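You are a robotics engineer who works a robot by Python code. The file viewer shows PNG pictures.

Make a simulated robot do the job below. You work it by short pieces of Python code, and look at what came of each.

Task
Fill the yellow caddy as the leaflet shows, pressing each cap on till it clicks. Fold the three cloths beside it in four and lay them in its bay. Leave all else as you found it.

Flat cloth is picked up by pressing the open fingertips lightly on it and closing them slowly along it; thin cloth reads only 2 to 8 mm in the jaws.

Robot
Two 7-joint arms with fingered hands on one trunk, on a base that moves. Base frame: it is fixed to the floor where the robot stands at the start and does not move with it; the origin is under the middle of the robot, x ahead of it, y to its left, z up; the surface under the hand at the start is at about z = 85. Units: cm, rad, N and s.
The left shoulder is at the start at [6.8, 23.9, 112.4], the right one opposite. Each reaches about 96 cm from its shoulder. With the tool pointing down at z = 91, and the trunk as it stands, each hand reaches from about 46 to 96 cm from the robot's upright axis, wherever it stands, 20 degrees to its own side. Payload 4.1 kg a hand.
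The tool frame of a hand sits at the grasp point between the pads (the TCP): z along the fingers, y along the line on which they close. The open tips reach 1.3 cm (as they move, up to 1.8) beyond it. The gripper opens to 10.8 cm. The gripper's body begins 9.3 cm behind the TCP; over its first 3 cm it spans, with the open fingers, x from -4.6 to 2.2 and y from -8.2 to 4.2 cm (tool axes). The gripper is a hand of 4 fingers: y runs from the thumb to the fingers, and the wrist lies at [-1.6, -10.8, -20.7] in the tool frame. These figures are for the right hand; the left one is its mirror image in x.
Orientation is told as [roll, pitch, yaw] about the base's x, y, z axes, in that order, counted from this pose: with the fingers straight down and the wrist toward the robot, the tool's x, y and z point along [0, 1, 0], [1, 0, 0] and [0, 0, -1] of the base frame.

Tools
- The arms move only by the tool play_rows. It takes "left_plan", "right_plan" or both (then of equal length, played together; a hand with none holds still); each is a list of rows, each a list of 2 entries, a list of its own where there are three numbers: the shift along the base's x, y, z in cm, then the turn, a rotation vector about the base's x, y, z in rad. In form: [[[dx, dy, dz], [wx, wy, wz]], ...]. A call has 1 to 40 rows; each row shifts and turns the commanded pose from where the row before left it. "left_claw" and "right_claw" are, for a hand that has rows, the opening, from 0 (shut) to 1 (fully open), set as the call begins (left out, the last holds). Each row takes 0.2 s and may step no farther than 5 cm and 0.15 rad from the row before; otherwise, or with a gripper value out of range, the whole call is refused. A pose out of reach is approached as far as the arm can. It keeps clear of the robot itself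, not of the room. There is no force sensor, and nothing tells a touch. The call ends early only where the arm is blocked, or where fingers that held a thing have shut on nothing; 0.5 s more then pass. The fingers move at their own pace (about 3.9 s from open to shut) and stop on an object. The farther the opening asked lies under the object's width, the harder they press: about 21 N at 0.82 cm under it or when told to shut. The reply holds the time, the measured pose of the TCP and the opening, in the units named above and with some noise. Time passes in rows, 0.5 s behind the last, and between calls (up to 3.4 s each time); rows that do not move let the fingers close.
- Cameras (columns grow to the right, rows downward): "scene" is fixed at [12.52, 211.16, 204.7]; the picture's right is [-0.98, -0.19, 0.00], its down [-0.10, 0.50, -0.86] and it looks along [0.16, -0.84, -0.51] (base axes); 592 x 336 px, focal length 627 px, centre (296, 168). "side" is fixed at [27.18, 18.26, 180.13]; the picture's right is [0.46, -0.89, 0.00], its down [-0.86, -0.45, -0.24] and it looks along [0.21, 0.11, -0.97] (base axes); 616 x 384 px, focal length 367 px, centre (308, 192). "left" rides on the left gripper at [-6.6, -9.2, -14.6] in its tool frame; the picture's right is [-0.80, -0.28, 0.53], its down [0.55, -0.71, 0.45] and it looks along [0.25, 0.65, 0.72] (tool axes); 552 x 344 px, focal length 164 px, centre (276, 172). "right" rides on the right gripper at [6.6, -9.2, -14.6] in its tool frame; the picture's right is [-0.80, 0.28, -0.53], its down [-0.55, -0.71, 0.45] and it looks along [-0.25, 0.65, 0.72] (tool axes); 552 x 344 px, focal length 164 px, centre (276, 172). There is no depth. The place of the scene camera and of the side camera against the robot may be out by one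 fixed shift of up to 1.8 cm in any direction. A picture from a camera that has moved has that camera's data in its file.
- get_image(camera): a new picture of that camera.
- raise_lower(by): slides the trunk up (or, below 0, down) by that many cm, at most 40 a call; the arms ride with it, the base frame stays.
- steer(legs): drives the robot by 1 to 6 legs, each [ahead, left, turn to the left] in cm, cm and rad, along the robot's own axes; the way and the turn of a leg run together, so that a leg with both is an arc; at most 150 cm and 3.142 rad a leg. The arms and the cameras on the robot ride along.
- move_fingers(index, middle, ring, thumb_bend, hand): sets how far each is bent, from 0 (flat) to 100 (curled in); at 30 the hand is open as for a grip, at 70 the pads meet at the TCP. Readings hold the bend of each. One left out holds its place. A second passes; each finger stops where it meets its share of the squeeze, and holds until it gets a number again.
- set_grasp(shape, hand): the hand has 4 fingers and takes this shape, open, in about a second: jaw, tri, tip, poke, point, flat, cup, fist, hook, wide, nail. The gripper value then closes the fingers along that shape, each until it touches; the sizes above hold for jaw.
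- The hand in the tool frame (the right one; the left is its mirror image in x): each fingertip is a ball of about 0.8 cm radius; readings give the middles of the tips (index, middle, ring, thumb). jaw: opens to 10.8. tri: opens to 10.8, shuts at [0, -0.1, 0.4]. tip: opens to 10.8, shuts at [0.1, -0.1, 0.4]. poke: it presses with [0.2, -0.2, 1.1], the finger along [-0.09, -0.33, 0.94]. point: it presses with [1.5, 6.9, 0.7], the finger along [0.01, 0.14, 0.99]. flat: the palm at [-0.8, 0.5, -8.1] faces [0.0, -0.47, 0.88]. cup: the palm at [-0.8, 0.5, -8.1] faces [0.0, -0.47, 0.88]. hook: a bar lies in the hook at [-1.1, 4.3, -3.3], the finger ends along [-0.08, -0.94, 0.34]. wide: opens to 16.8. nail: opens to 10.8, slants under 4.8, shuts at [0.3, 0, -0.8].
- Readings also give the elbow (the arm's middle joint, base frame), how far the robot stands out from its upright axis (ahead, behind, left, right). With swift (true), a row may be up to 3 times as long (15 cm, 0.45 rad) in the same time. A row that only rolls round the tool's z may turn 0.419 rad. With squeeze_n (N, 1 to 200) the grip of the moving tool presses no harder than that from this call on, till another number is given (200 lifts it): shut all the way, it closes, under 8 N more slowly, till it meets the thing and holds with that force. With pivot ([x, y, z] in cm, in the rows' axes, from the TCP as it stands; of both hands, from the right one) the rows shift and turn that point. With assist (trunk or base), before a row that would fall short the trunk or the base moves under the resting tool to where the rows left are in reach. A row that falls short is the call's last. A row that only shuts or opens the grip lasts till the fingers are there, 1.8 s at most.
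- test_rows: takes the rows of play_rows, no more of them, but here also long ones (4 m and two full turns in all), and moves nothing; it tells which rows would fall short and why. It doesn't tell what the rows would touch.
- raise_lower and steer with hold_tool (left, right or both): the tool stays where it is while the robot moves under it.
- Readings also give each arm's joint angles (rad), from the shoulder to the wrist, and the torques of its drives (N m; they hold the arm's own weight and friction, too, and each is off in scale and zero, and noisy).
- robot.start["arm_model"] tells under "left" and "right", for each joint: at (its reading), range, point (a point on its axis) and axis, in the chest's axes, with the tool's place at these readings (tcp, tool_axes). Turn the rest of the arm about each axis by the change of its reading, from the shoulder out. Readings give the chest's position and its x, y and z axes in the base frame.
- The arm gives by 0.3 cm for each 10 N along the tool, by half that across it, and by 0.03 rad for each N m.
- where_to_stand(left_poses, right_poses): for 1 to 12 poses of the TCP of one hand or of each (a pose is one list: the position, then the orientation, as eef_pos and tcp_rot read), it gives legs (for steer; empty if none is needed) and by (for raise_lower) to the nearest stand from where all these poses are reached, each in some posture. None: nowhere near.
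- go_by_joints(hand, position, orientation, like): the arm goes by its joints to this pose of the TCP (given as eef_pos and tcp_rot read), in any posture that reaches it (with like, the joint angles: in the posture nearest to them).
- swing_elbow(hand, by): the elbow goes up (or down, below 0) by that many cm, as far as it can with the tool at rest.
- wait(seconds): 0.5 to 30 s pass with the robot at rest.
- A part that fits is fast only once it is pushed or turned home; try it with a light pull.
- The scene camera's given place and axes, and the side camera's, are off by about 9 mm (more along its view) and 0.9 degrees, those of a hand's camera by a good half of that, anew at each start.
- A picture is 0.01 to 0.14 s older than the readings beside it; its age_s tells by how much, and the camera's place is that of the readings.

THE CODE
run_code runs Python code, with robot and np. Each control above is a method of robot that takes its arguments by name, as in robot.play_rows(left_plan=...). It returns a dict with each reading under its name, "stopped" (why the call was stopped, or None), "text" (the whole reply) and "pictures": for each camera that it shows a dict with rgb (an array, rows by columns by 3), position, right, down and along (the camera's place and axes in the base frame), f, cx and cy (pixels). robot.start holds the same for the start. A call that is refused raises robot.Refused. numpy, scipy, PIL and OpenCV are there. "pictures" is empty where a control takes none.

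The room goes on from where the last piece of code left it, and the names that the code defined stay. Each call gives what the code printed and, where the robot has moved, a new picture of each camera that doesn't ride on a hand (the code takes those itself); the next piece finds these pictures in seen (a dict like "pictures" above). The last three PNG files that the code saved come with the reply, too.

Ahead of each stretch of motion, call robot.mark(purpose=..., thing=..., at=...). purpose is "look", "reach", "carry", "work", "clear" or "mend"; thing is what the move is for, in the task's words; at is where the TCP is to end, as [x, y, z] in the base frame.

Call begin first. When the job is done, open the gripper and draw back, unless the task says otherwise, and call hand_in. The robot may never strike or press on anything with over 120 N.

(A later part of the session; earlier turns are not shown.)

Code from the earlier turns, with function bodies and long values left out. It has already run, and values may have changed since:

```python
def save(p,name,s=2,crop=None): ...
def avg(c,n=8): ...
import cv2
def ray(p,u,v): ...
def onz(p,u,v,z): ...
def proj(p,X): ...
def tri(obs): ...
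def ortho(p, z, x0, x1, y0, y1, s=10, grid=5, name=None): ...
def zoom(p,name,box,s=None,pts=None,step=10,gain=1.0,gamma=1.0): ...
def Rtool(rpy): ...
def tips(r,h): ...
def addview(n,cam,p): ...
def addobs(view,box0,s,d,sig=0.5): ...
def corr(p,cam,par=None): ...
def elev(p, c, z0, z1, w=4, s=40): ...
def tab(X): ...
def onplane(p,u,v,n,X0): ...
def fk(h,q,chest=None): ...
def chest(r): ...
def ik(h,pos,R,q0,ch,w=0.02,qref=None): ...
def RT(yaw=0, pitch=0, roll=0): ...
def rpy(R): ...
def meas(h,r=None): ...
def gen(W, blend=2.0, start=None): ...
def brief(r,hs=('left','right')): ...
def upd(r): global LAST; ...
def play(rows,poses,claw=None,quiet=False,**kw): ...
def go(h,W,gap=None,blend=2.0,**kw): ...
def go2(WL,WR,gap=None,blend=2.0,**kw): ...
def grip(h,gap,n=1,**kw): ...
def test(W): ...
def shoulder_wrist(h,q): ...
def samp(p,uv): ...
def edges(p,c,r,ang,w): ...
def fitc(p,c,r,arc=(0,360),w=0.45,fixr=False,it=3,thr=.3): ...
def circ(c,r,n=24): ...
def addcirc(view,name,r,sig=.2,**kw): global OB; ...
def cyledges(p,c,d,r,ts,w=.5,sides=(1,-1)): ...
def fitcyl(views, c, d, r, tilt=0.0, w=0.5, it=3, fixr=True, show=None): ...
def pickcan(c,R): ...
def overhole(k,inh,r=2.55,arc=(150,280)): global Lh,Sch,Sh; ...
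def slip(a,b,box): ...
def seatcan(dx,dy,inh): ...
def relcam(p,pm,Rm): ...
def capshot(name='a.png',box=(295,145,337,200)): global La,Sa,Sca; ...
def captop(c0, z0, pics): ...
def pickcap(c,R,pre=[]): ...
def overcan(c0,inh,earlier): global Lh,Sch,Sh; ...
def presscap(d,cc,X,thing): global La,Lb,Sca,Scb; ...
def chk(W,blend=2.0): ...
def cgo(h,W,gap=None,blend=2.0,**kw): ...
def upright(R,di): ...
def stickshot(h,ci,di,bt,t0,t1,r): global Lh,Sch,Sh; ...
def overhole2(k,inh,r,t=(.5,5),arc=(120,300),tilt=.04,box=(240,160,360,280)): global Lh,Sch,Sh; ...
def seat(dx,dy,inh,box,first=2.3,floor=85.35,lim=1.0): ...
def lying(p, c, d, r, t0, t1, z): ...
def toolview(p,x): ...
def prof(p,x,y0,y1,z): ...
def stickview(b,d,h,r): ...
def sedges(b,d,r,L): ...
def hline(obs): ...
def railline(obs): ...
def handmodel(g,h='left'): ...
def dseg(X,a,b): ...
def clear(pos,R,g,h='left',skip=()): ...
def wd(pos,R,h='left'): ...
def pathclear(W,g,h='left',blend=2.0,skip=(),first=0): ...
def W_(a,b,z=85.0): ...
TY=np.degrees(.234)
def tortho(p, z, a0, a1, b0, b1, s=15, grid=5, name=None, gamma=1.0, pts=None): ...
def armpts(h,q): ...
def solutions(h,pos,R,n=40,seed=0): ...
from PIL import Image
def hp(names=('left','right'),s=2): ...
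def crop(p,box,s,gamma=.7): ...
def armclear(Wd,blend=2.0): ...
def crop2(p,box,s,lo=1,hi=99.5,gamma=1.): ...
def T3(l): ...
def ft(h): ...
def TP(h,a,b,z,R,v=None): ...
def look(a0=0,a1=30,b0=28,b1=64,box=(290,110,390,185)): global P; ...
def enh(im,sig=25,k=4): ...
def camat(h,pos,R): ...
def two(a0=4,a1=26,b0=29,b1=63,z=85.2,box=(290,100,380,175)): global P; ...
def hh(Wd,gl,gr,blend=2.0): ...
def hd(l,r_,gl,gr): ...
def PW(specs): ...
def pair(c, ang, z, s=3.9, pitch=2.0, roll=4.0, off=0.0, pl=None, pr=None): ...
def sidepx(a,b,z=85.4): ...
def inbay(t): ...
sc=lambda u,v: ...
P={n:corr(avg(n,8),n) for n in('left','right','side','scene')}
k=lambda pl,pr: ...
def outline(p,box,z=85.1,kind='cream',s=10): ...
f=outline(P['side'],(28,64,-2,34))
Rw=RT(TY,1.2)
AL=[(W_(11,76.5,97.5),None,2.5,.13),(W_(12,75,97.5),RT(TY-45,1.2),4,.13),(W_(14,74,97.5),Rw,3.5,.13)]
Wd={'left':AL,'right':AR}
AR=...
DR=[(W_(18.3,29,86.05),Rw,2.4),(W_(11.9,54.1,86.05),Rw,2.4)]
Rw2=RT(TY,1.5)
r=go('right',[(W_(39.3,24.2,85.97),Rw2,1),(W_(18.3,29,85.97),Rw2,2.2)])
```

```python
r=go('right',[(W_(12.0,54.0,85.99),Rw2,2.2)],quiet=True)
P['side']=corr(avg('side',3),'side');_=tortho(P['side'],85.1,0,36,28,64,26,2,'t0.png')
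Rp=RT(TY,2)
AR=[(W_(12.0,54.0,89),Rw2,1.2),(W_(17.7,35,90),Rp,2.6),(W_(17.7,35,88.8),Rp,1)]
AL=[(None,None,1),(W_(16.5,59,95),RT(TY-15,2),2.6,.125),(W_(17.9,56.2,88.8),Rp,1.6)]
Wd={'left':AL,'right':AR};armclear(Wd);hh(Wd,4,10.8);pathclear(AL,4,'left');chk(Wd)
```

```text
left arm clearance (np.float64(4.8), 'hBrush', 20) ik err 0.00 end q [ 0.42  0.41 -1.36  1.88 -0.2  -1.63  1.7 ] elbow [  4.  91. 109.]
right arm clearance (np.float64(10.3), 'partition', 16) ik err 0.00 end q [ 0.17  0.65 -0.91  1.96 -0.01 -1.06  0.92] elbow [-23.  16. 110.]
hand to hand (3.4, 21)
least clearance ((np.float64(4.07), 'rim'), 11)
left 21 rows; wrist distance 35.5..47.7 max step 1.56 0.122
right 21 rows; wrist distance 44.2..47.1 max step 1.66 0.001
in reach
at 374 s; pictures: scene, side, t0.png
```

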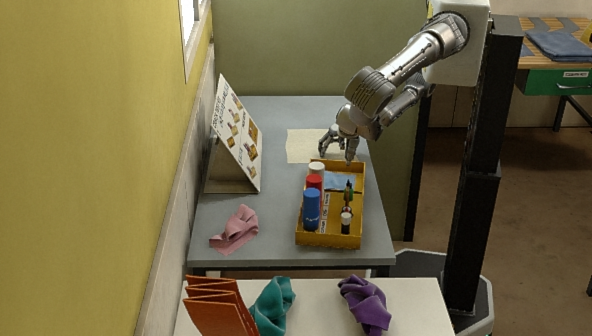

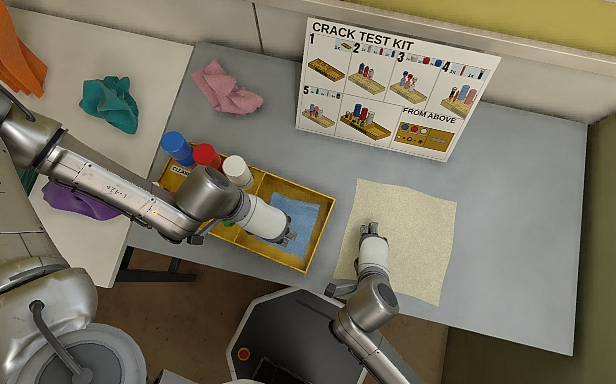

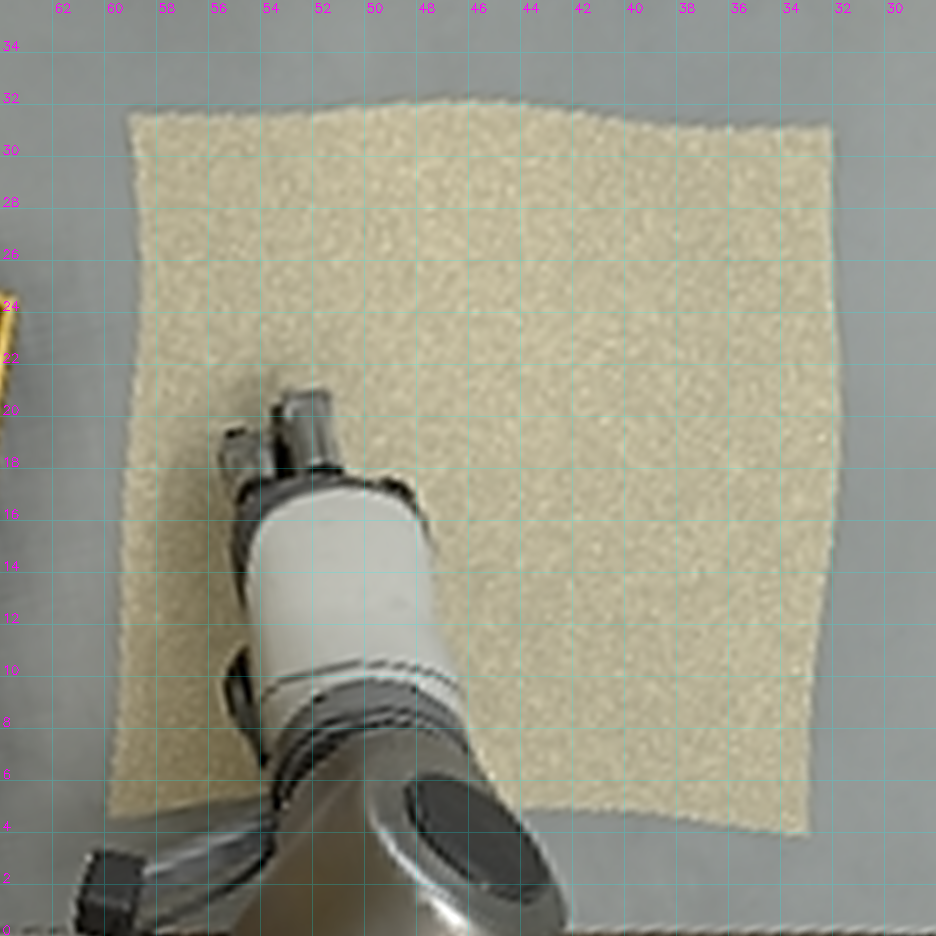

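```python
robot.mark(purpose='reach',thing='cream cloth',at=W_(17.55,34.4,86.05).round(1).tolist())
r=go('right',[(W_(12.1,53.6,88.6),Rw2,1.3)],blend=1,quiet=True)
Rp=RT(TY-1.3,2)
AR=[(W_(17.55,34.4,90),Rp,2.6),(W_(17.55,34.4,88.3),Rp,1)]
AL=[(W_(16.8,59.3,95),RT(TY-15,2),2.6,.125),(W_(18.1,56.5,88.3),Rp,1.6)]
Wd={'left':AL,'right':AR};armclear(Wd);hh(Wd,4,8);pathclear(AL,4,'left');assert chk(Wd)
r=go2(AL,AR,gap=4)
two(2,34,28,64)
for h in('left','right'): print(h,tab(tips(r,h)).round(2)[[0,1,3]].tolist(),tab(np.array(r[h+'_elbow'])))
```

```text
left arm clearance (np.float64(4.8), 'hBrush', 18) ik err 0.00 end q [ 0.42  0.42 -1.37  1.88 -0.2  -1.6   1.69] elbow [  5.  92. 109.]
right arm clearance (np.float64(10.3), 'partition', 14) ik err 0.00 end q [ 0.15  0.64 -0.9   1.95 -0.02 -1.05  0.93] elbow [-23.  16. 110.]
hand to hand (4.3, 19)
least clearance ((np.float64(3.62), 'rim'), 19)
left 19 rows; wrist distance 35.5..47.8 max step 1.53 0.120
right 19 rows; wrist distance 44.2..46.9 max step 1.64 0.002
in reach
19 rows
left pos [43.23 13.98 88.4 ] err [ 0.06 -0.03  0.1 ] rot err [ 0.15  0.14 -0.53] gap 4.03 bend [56.0, 55.0, 95.0, 54.0] elbow [21.8, 45.5, 109.0]
right pos [47.92 -7.69 88.19] err [ 0.16 -0.07 -0.11] rot err [ 0.11  0.02 -0.01] gap 4.0 bend [55.0, 55.0, 95.0, 55.0] elbow [12.4, -35.1, 110.2]
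left [[20.81, 55.51, 88.05], [21.06, 57.22, 88.07], [15.3, 56.75, 88.0]] [  4.62  92.09 109.  ]
right [[20.44, 35.11, 87.8], [20.52, 33.28, 87.86], [14.87, 34.15, 87.8]] [-23.21  15.87 110.2 ]
at 382 s; pictures: scene, side, left.png, right.png, o.png
```

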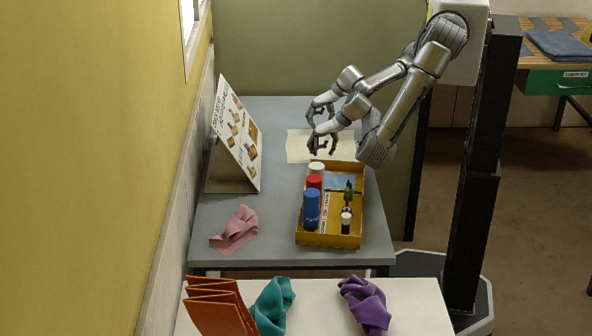

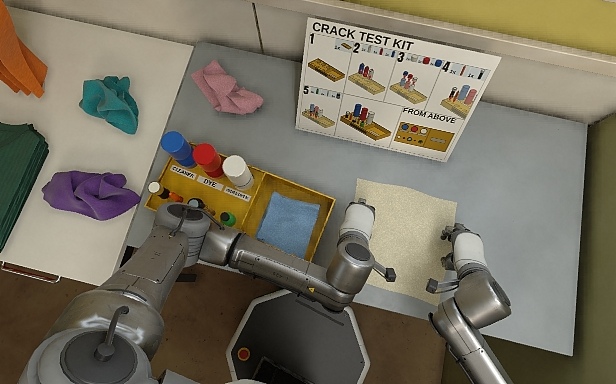

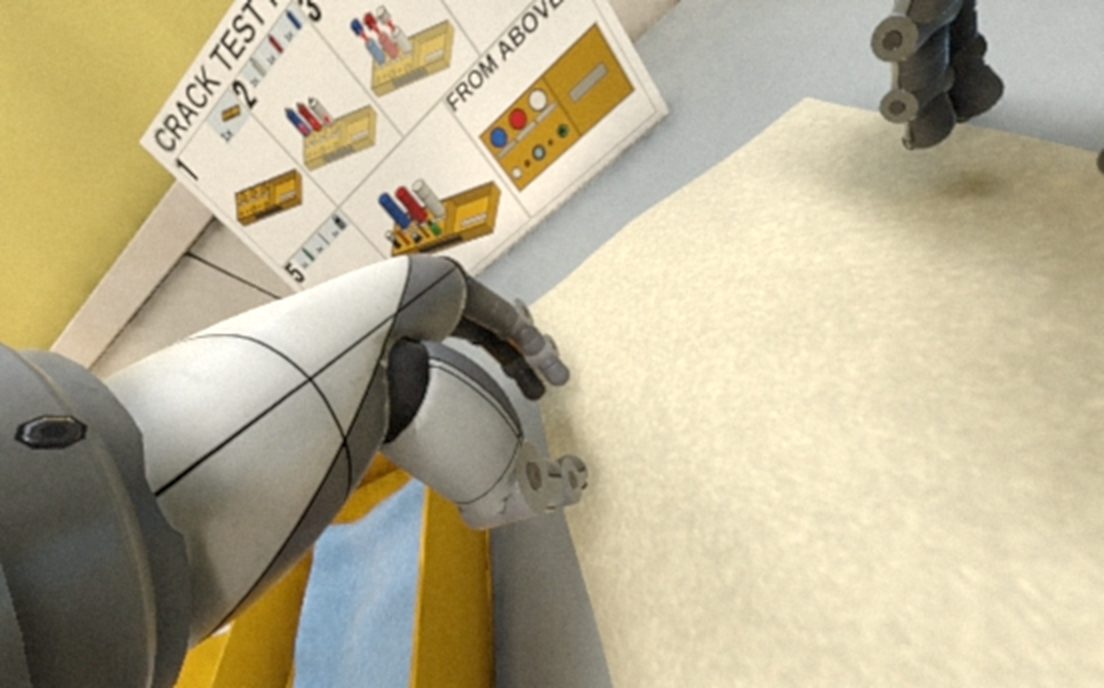

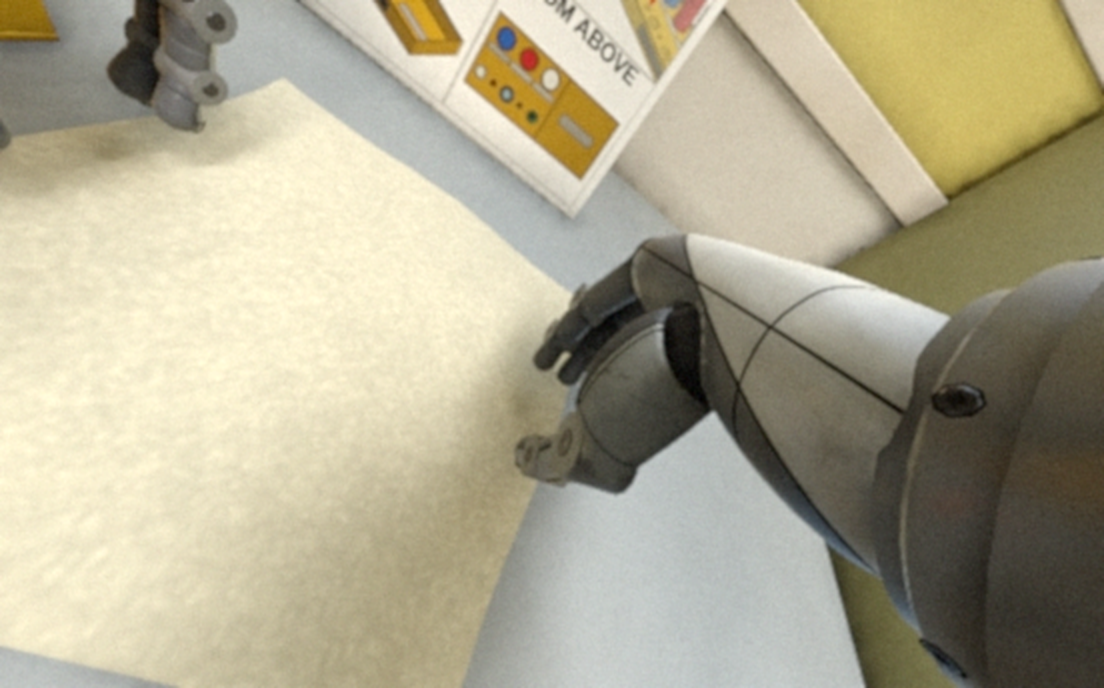

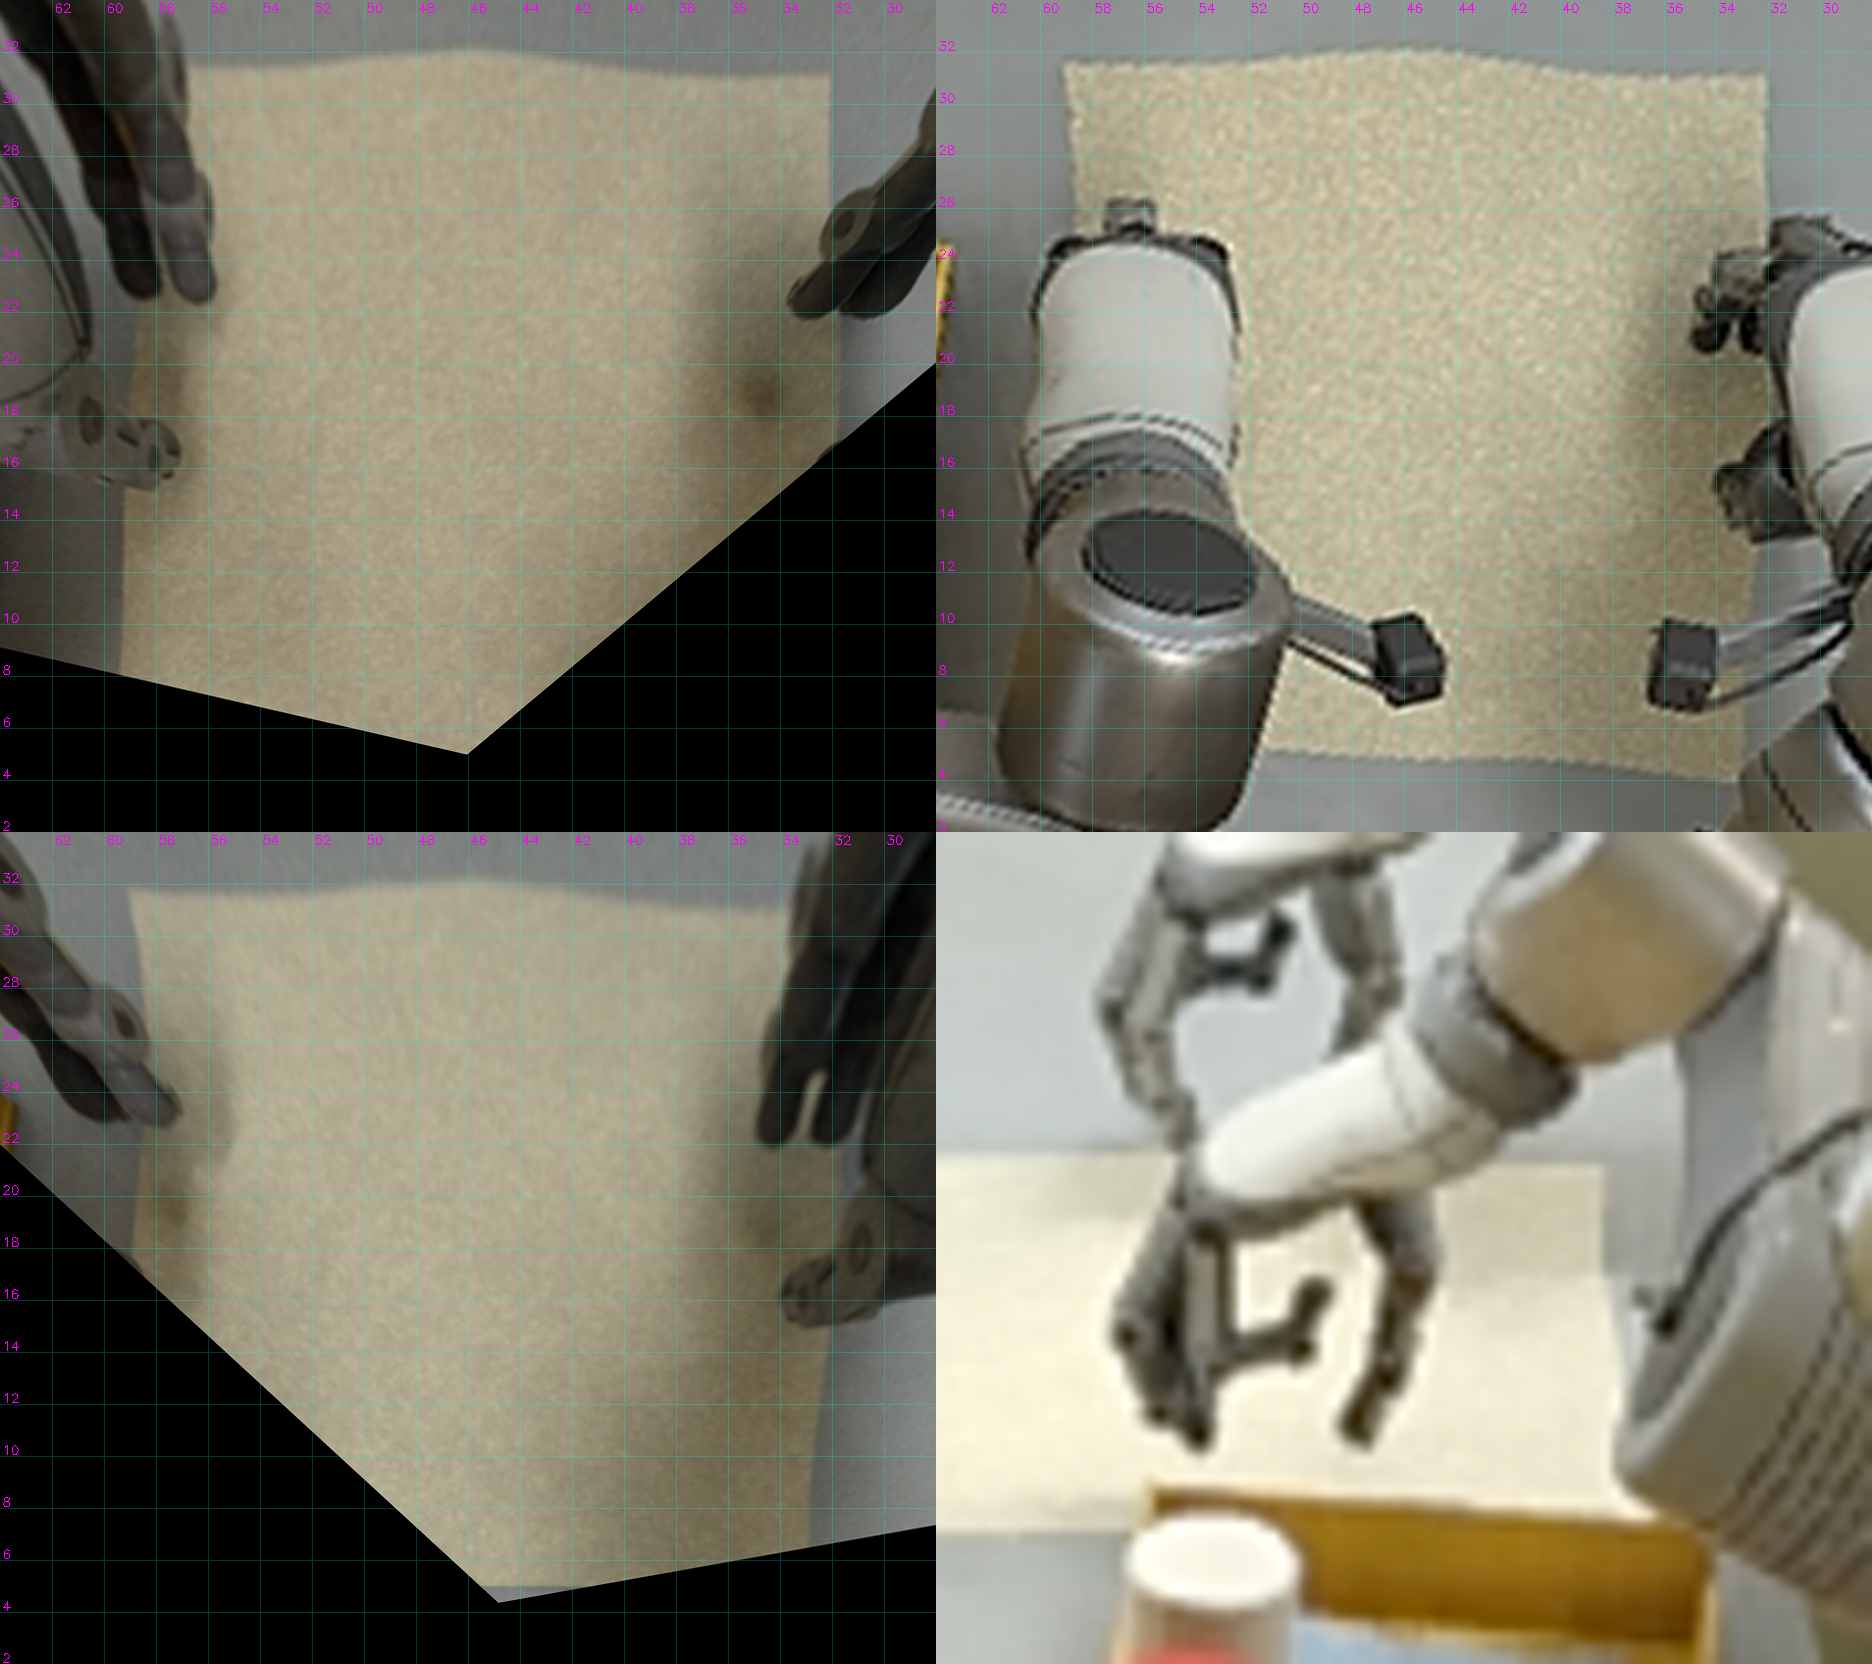

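```python
r=go2([(W_(18.1,56.5,86.03),Rp,.7)],[(W_(17.5,34.4,86.08),Rp,.7)],blend=1.5)
for h in('left','right'): print(h,tab(tips(r,h)).round(2)[[0,1,3]].tolist())
r=grip(['left','right'],0,1,squeeze_n=7)
for h in('left','right'): print(h,tab(tips(r,h)).round(2)[[0,1,3]].tolist())
robot.mark(purpose='work',thing='cream cloth',at=W_(25.3,56.5,87.1).round(1).tolist())
r=go2([(W_(18.1,56.55,89.5),Rp,1)],[(W_(17.5,34.35,89.5),Rp,1)],blend=1.5)
two(2,34,28,64)
```

```text
5 rows
left pos [43.17 14.01 86.4 ] err [0.   0.   0.37] rot err [ 0.05  0.3  -0.13] gap 3.92 bend [56.0, 55.0, 95.0, 55.0] elbow [21.7, 45.3, 108.81]
right pos [47.9  -7.71 86.4 ] err [ 0.19 -0.08  0.32] rot err [ 0.05  0.3  -0.01] gap 4.07 bend [55.0, 55.0, 95.0, 54.0] elbow [12.3, -34.6, 109.8]
left [[20.76, 55.58, 86.04], [21.01, 57.28, 86.06], [15.26, 56.76, 86.03]]
right [[20.41, 35.1, 85.99], [20.5, 33.26, 86.05], [14.85, 34.13, 86.02]]
1 rows
left pos [43.12 13.97 86.49] err [-0.05 -0.04  0.46] rot err [ 0.05  0.3  -0.13] gap 0.0 bend [70.0, 71.0, 95.0, 70.0] elbow [21.7, 45.3, 108.81]
right pos [47.91 -7.67 86.47] err [ 0.2  -0.04  0.39] rot err [ 0.11  0.02 -0.01] gap 0.0 bend [70.0, 71.0, 95.0, 70.0] elbow [12.3, -34.6, 109.7]
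left [[18.26, 55.55, 86.15], [18.17, 57.43, 85.96], [17.26, 56.38, 85.95]]
right [[17.84, 35.33, 86.1], [17.73, 33.35, 85.96], [16.89, 34.47, 86.02]]
5 rows
left pos [43.21 14.04 89.58] err [ 0.06 -0.02  0.08] rot err [ 0.2   0.15 -0.01] gap 0.0 bend [70.0, 71.0, 96.0, 70.0] elbow [22.3, 45.6, 109.2]
right pos [47.91 -7.78 89.37] err [ 0.19 -0.1  -0.13] rot err [ 0.11  0.02 -0.01] gap 0.0 bend [70.0, 71.0, 96.0, 70.0] elbow [12.6, -35.4, 110.3]
at 400 s; pictures: scene, side, left.png, right.png, o.png
```

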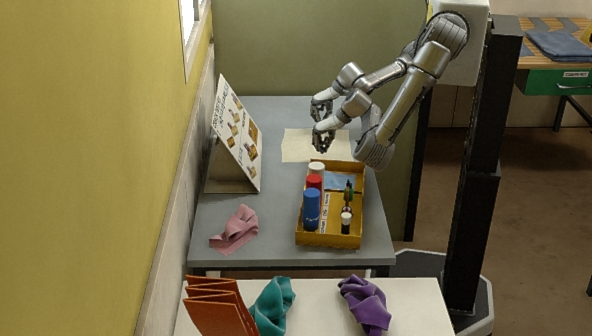

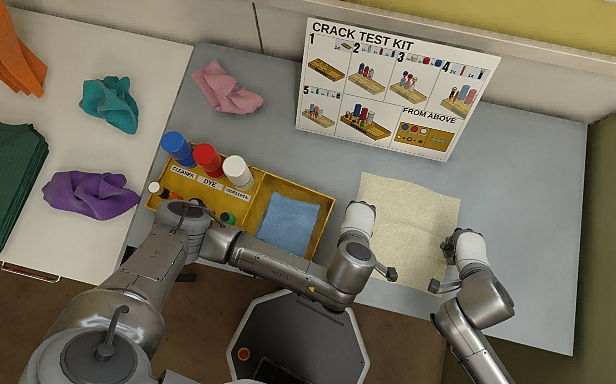

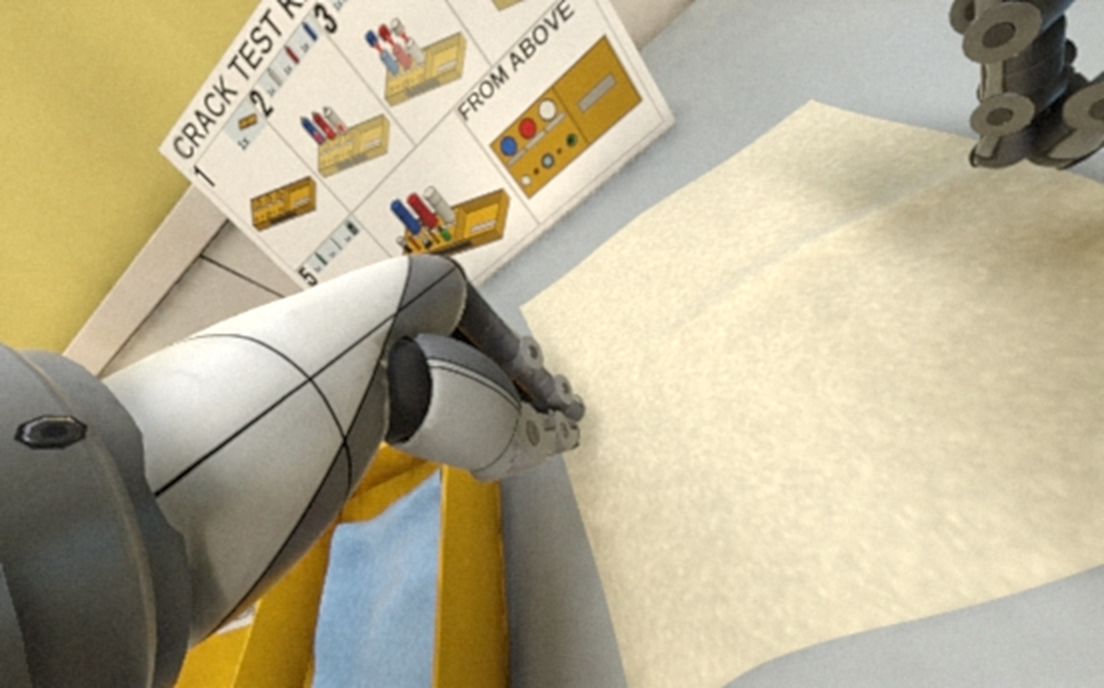

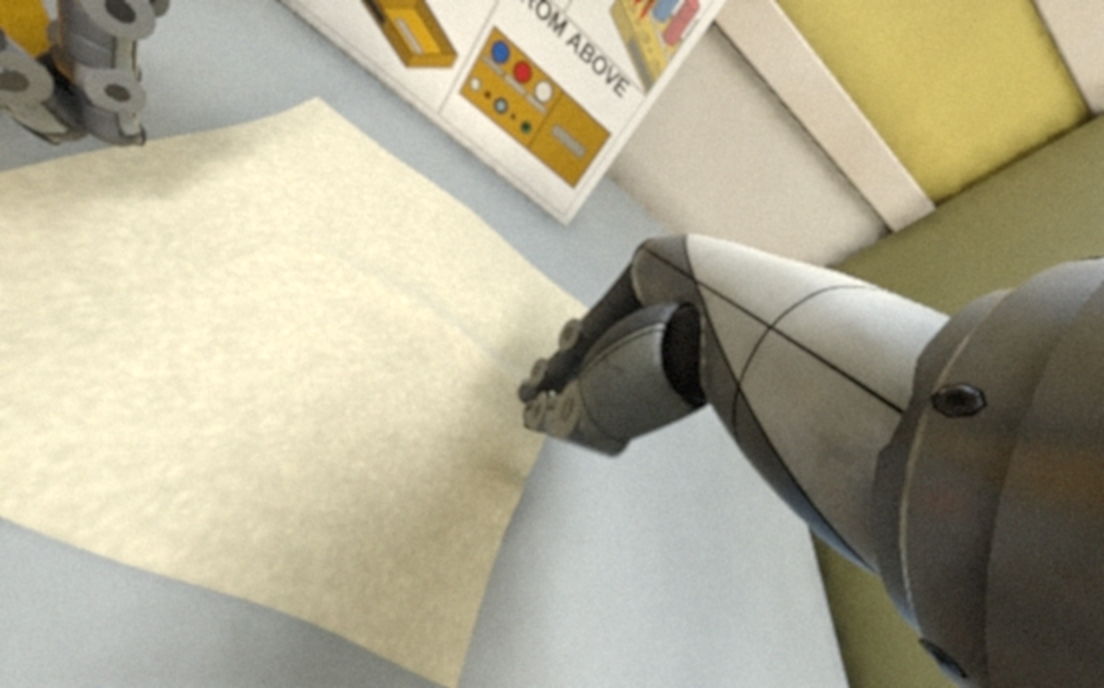

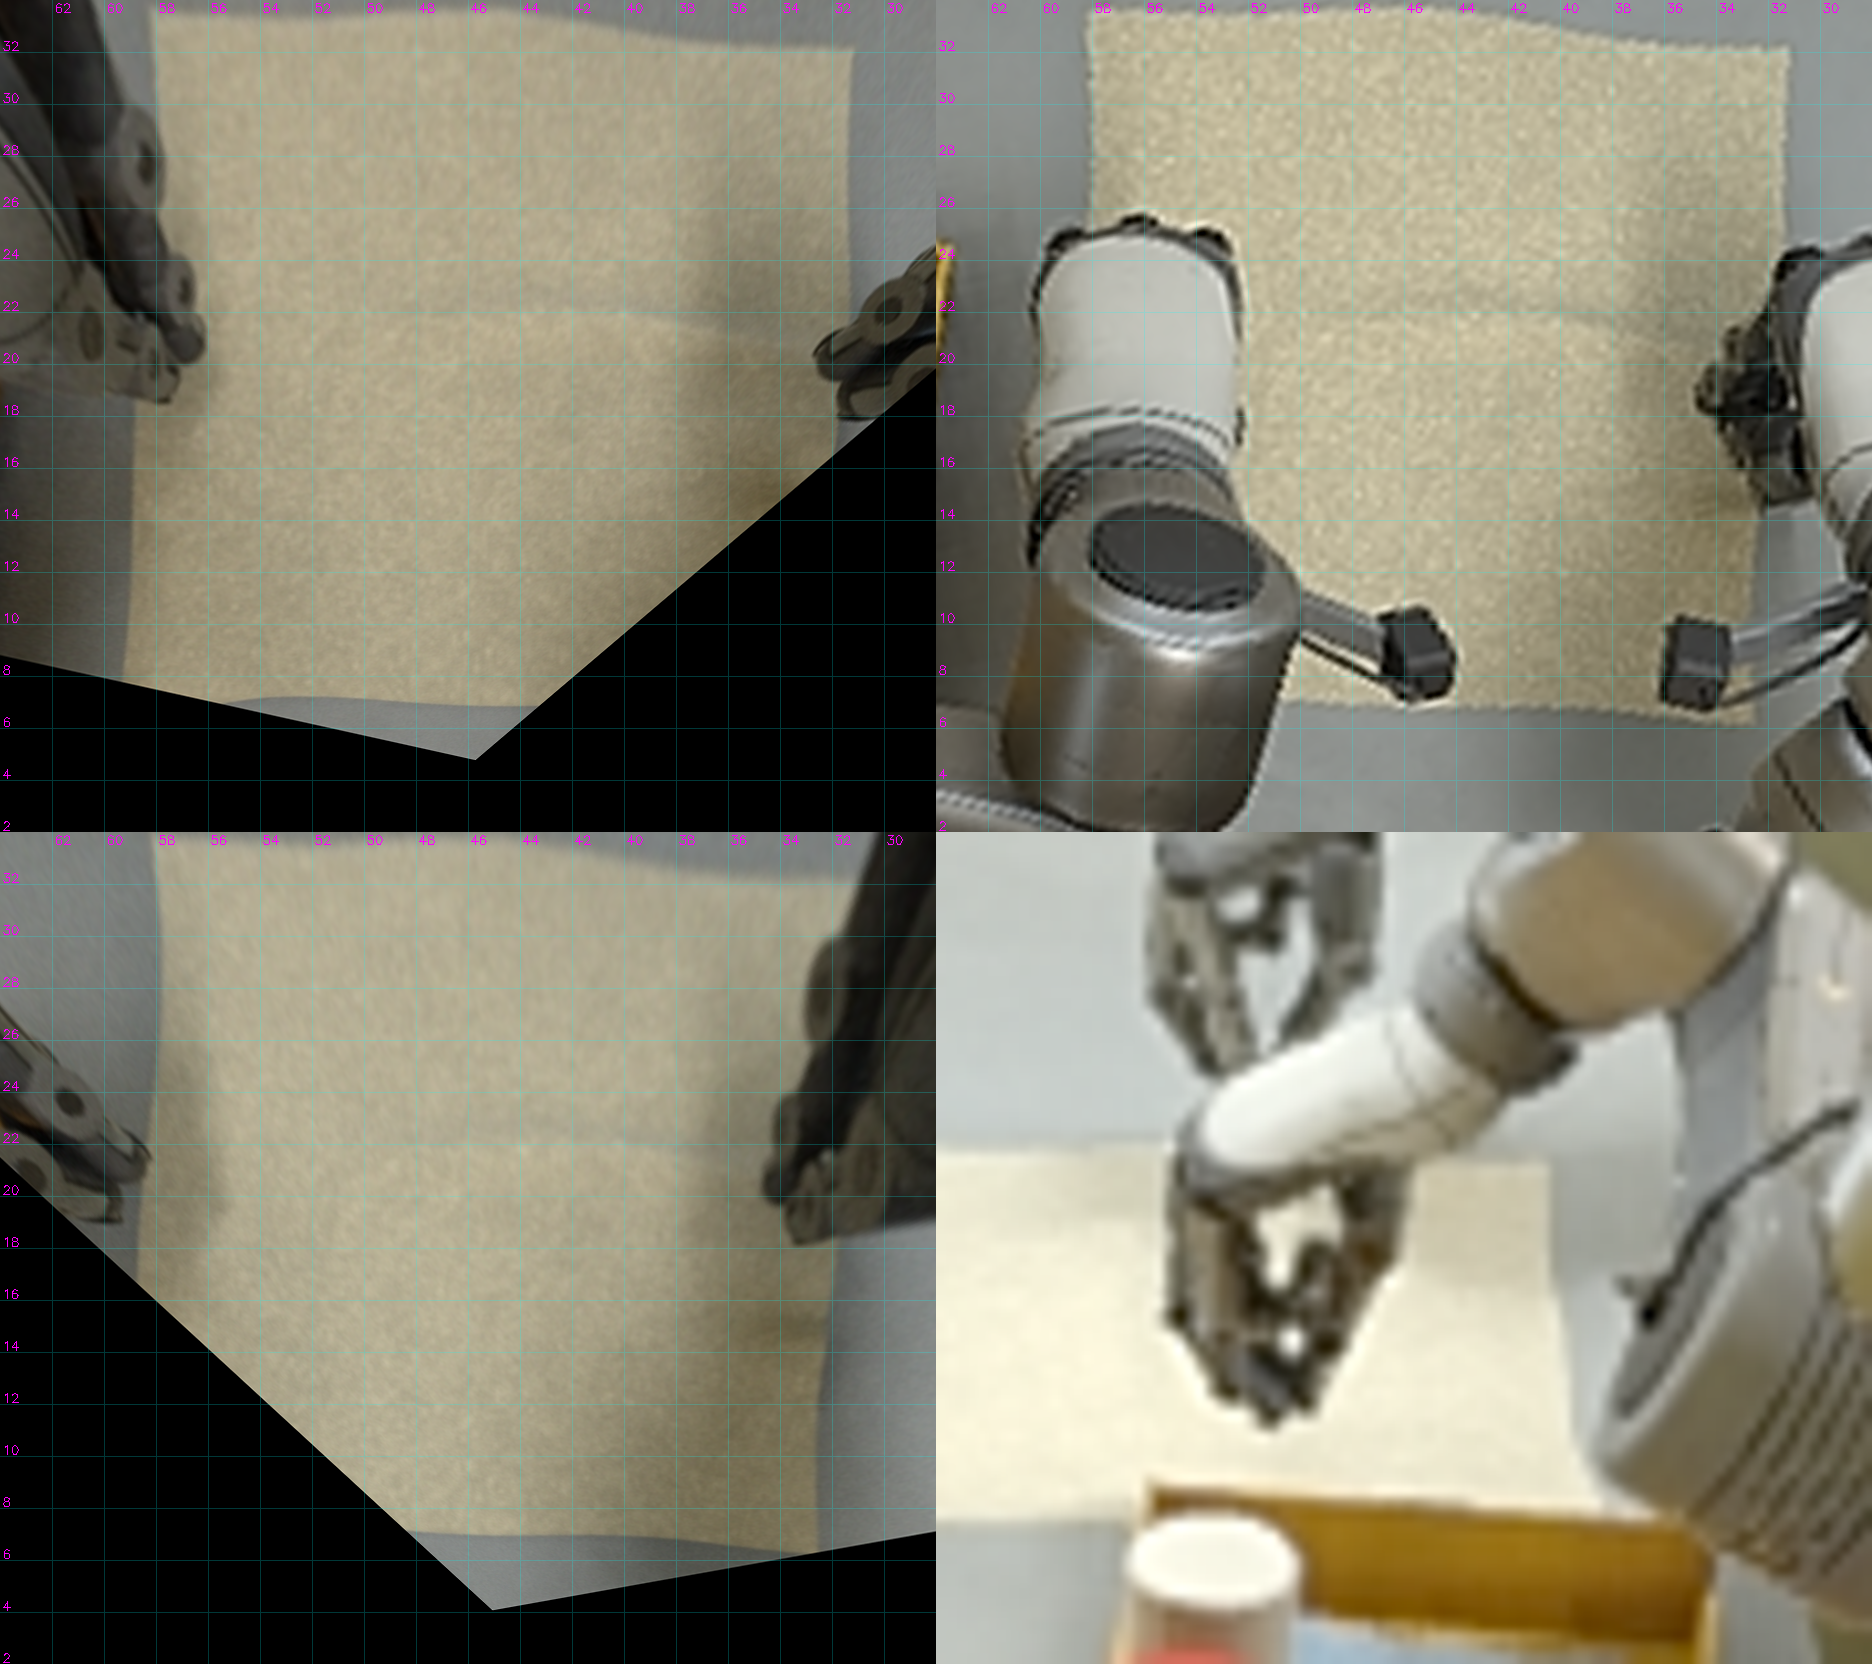

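```python
Rq=RT(TY-2,0.9)
robot.mark(purpose='mend',thing='cream cloth',at=W_(19.2,34.3,86.0).round(1).tolist())
r=go2([(W_(20.05,56.1,88.6),Rq,.7,.1,9),(W_(20.05,56.1,86.0),Rq,.7)],[(W_(19.1,34.3,88.6),Rq,.7,.1,9),(W_(19.1,34.3,86.0),Rq,.7)],gap=6.5,blend=1.5)
for h in('left','right'): print(h,r[h+'_fingertips'],tab(tips(r,h)).round(2)[[0,1,3]].tolist())
P0={n:corr(avg(n,4),n) for n in('left','right')}
Image.fromarray(np.hstack([crop2(P0['left'],(432,20,552,140),6,1,80),crop2(P0['right'],(0,20,120,140),6,1,80)])).save('z.png')
```

```text
15 rows
left pos [45.17 14.04 86.31] err [ 0.01 -0.03  0.31] rot err [-0.1  -0.09 -0.41] gap 6.55 bend [46.0, 46.0, 95.0, 46.0] elbow [22.8, 45.4, 109.4]
right pos [49.51 -7.38 86.3 ] err [ 0.22 -0.02  0.3 ] rot err [0.13 0.24 0.23] gap 6.51 bend [46.0, 46.0, 95.0, 46.0] elbow [14.0, -33.9, 109.8]
left [[-0.95, 4.0, 0.49], [0.87, 3.99, 0.41], [2.7, -0.68, -5.9], [0.4, -4.12, 0.27]] [[24.02, 54.95, 85.89], [24.09, 56.77, 85.97], [15.96, 56.64, 85.97]]
right [[0.86, 4.06, 0.44], [-0.94, 4.03, 0.39], [-2.7, -0.77, -5.97], [-0.4, -4.06, 0.33]] [[23.4, 34.96, 85.91], [23.32, 33.16, 85.96], [15.25, 33.95, 85.92]]
at 404 s; pictures: scene, side, z.png
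```

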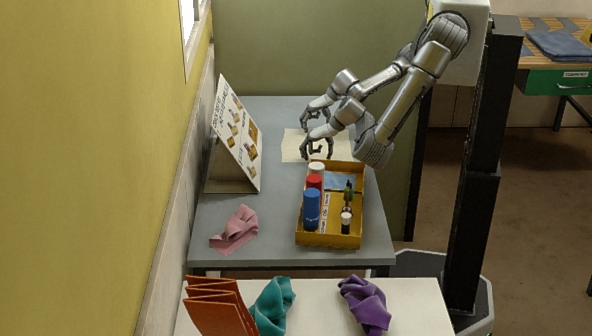

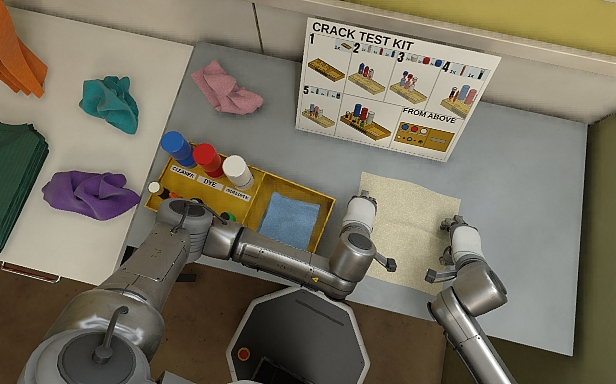

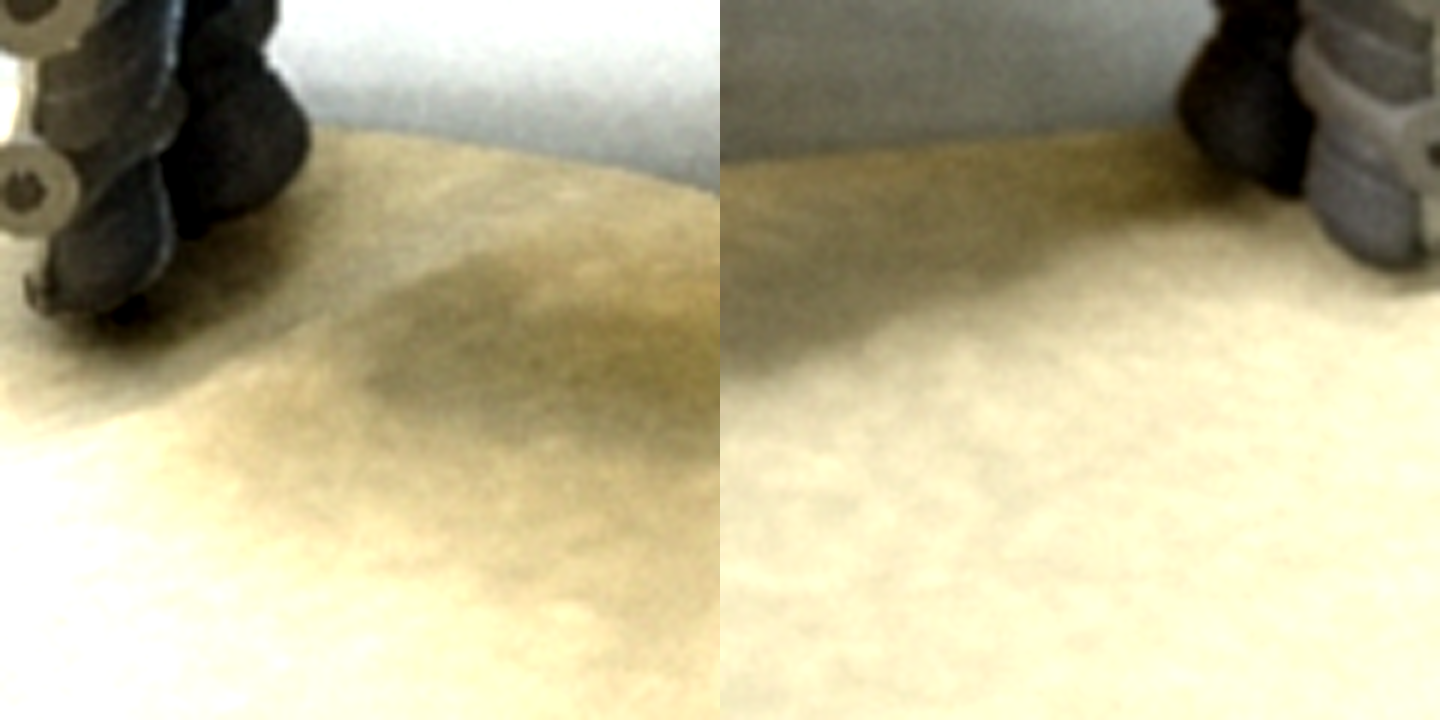

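```python
r=grip(['left','right'],3.2,1,squeeze_n=7)
for h in('left','right'): print(h,tab(tips(r,h)).round(2)[[0,1,3]].tolist())
two(3,35,28,64)
```

```text
1 rows
left pos [45.2  13.99 86.24] err [ 0.04 -0.08  0.24] rot err [-0.1  -0.09 -0.41] gap 2.7 bend [64.0, 63.0, 98.0, 60.0] elbow [22.8, 45.3, 109.4]
right pos [49.5  -7.39 86.24] err [ 0.21 -0.03  0.24] rot err [0.26 0.15 0.23] gap 2.74 bend [65.0, 65.0, 100.0, 58.0] elbow [13.9, -34.0, 109.8]
left [[21.78, 55.07, 85.94], [21.99, 56.82, 85.93], [18.34, 56.07, 85.99]]
right [[20.92, 35.14, 86.0], [20.92, 33.17, 85.97], [17.44, 34.2, 85.99]]
at 407 s; pictures: scene, side, left.png, right.png, o.png
```

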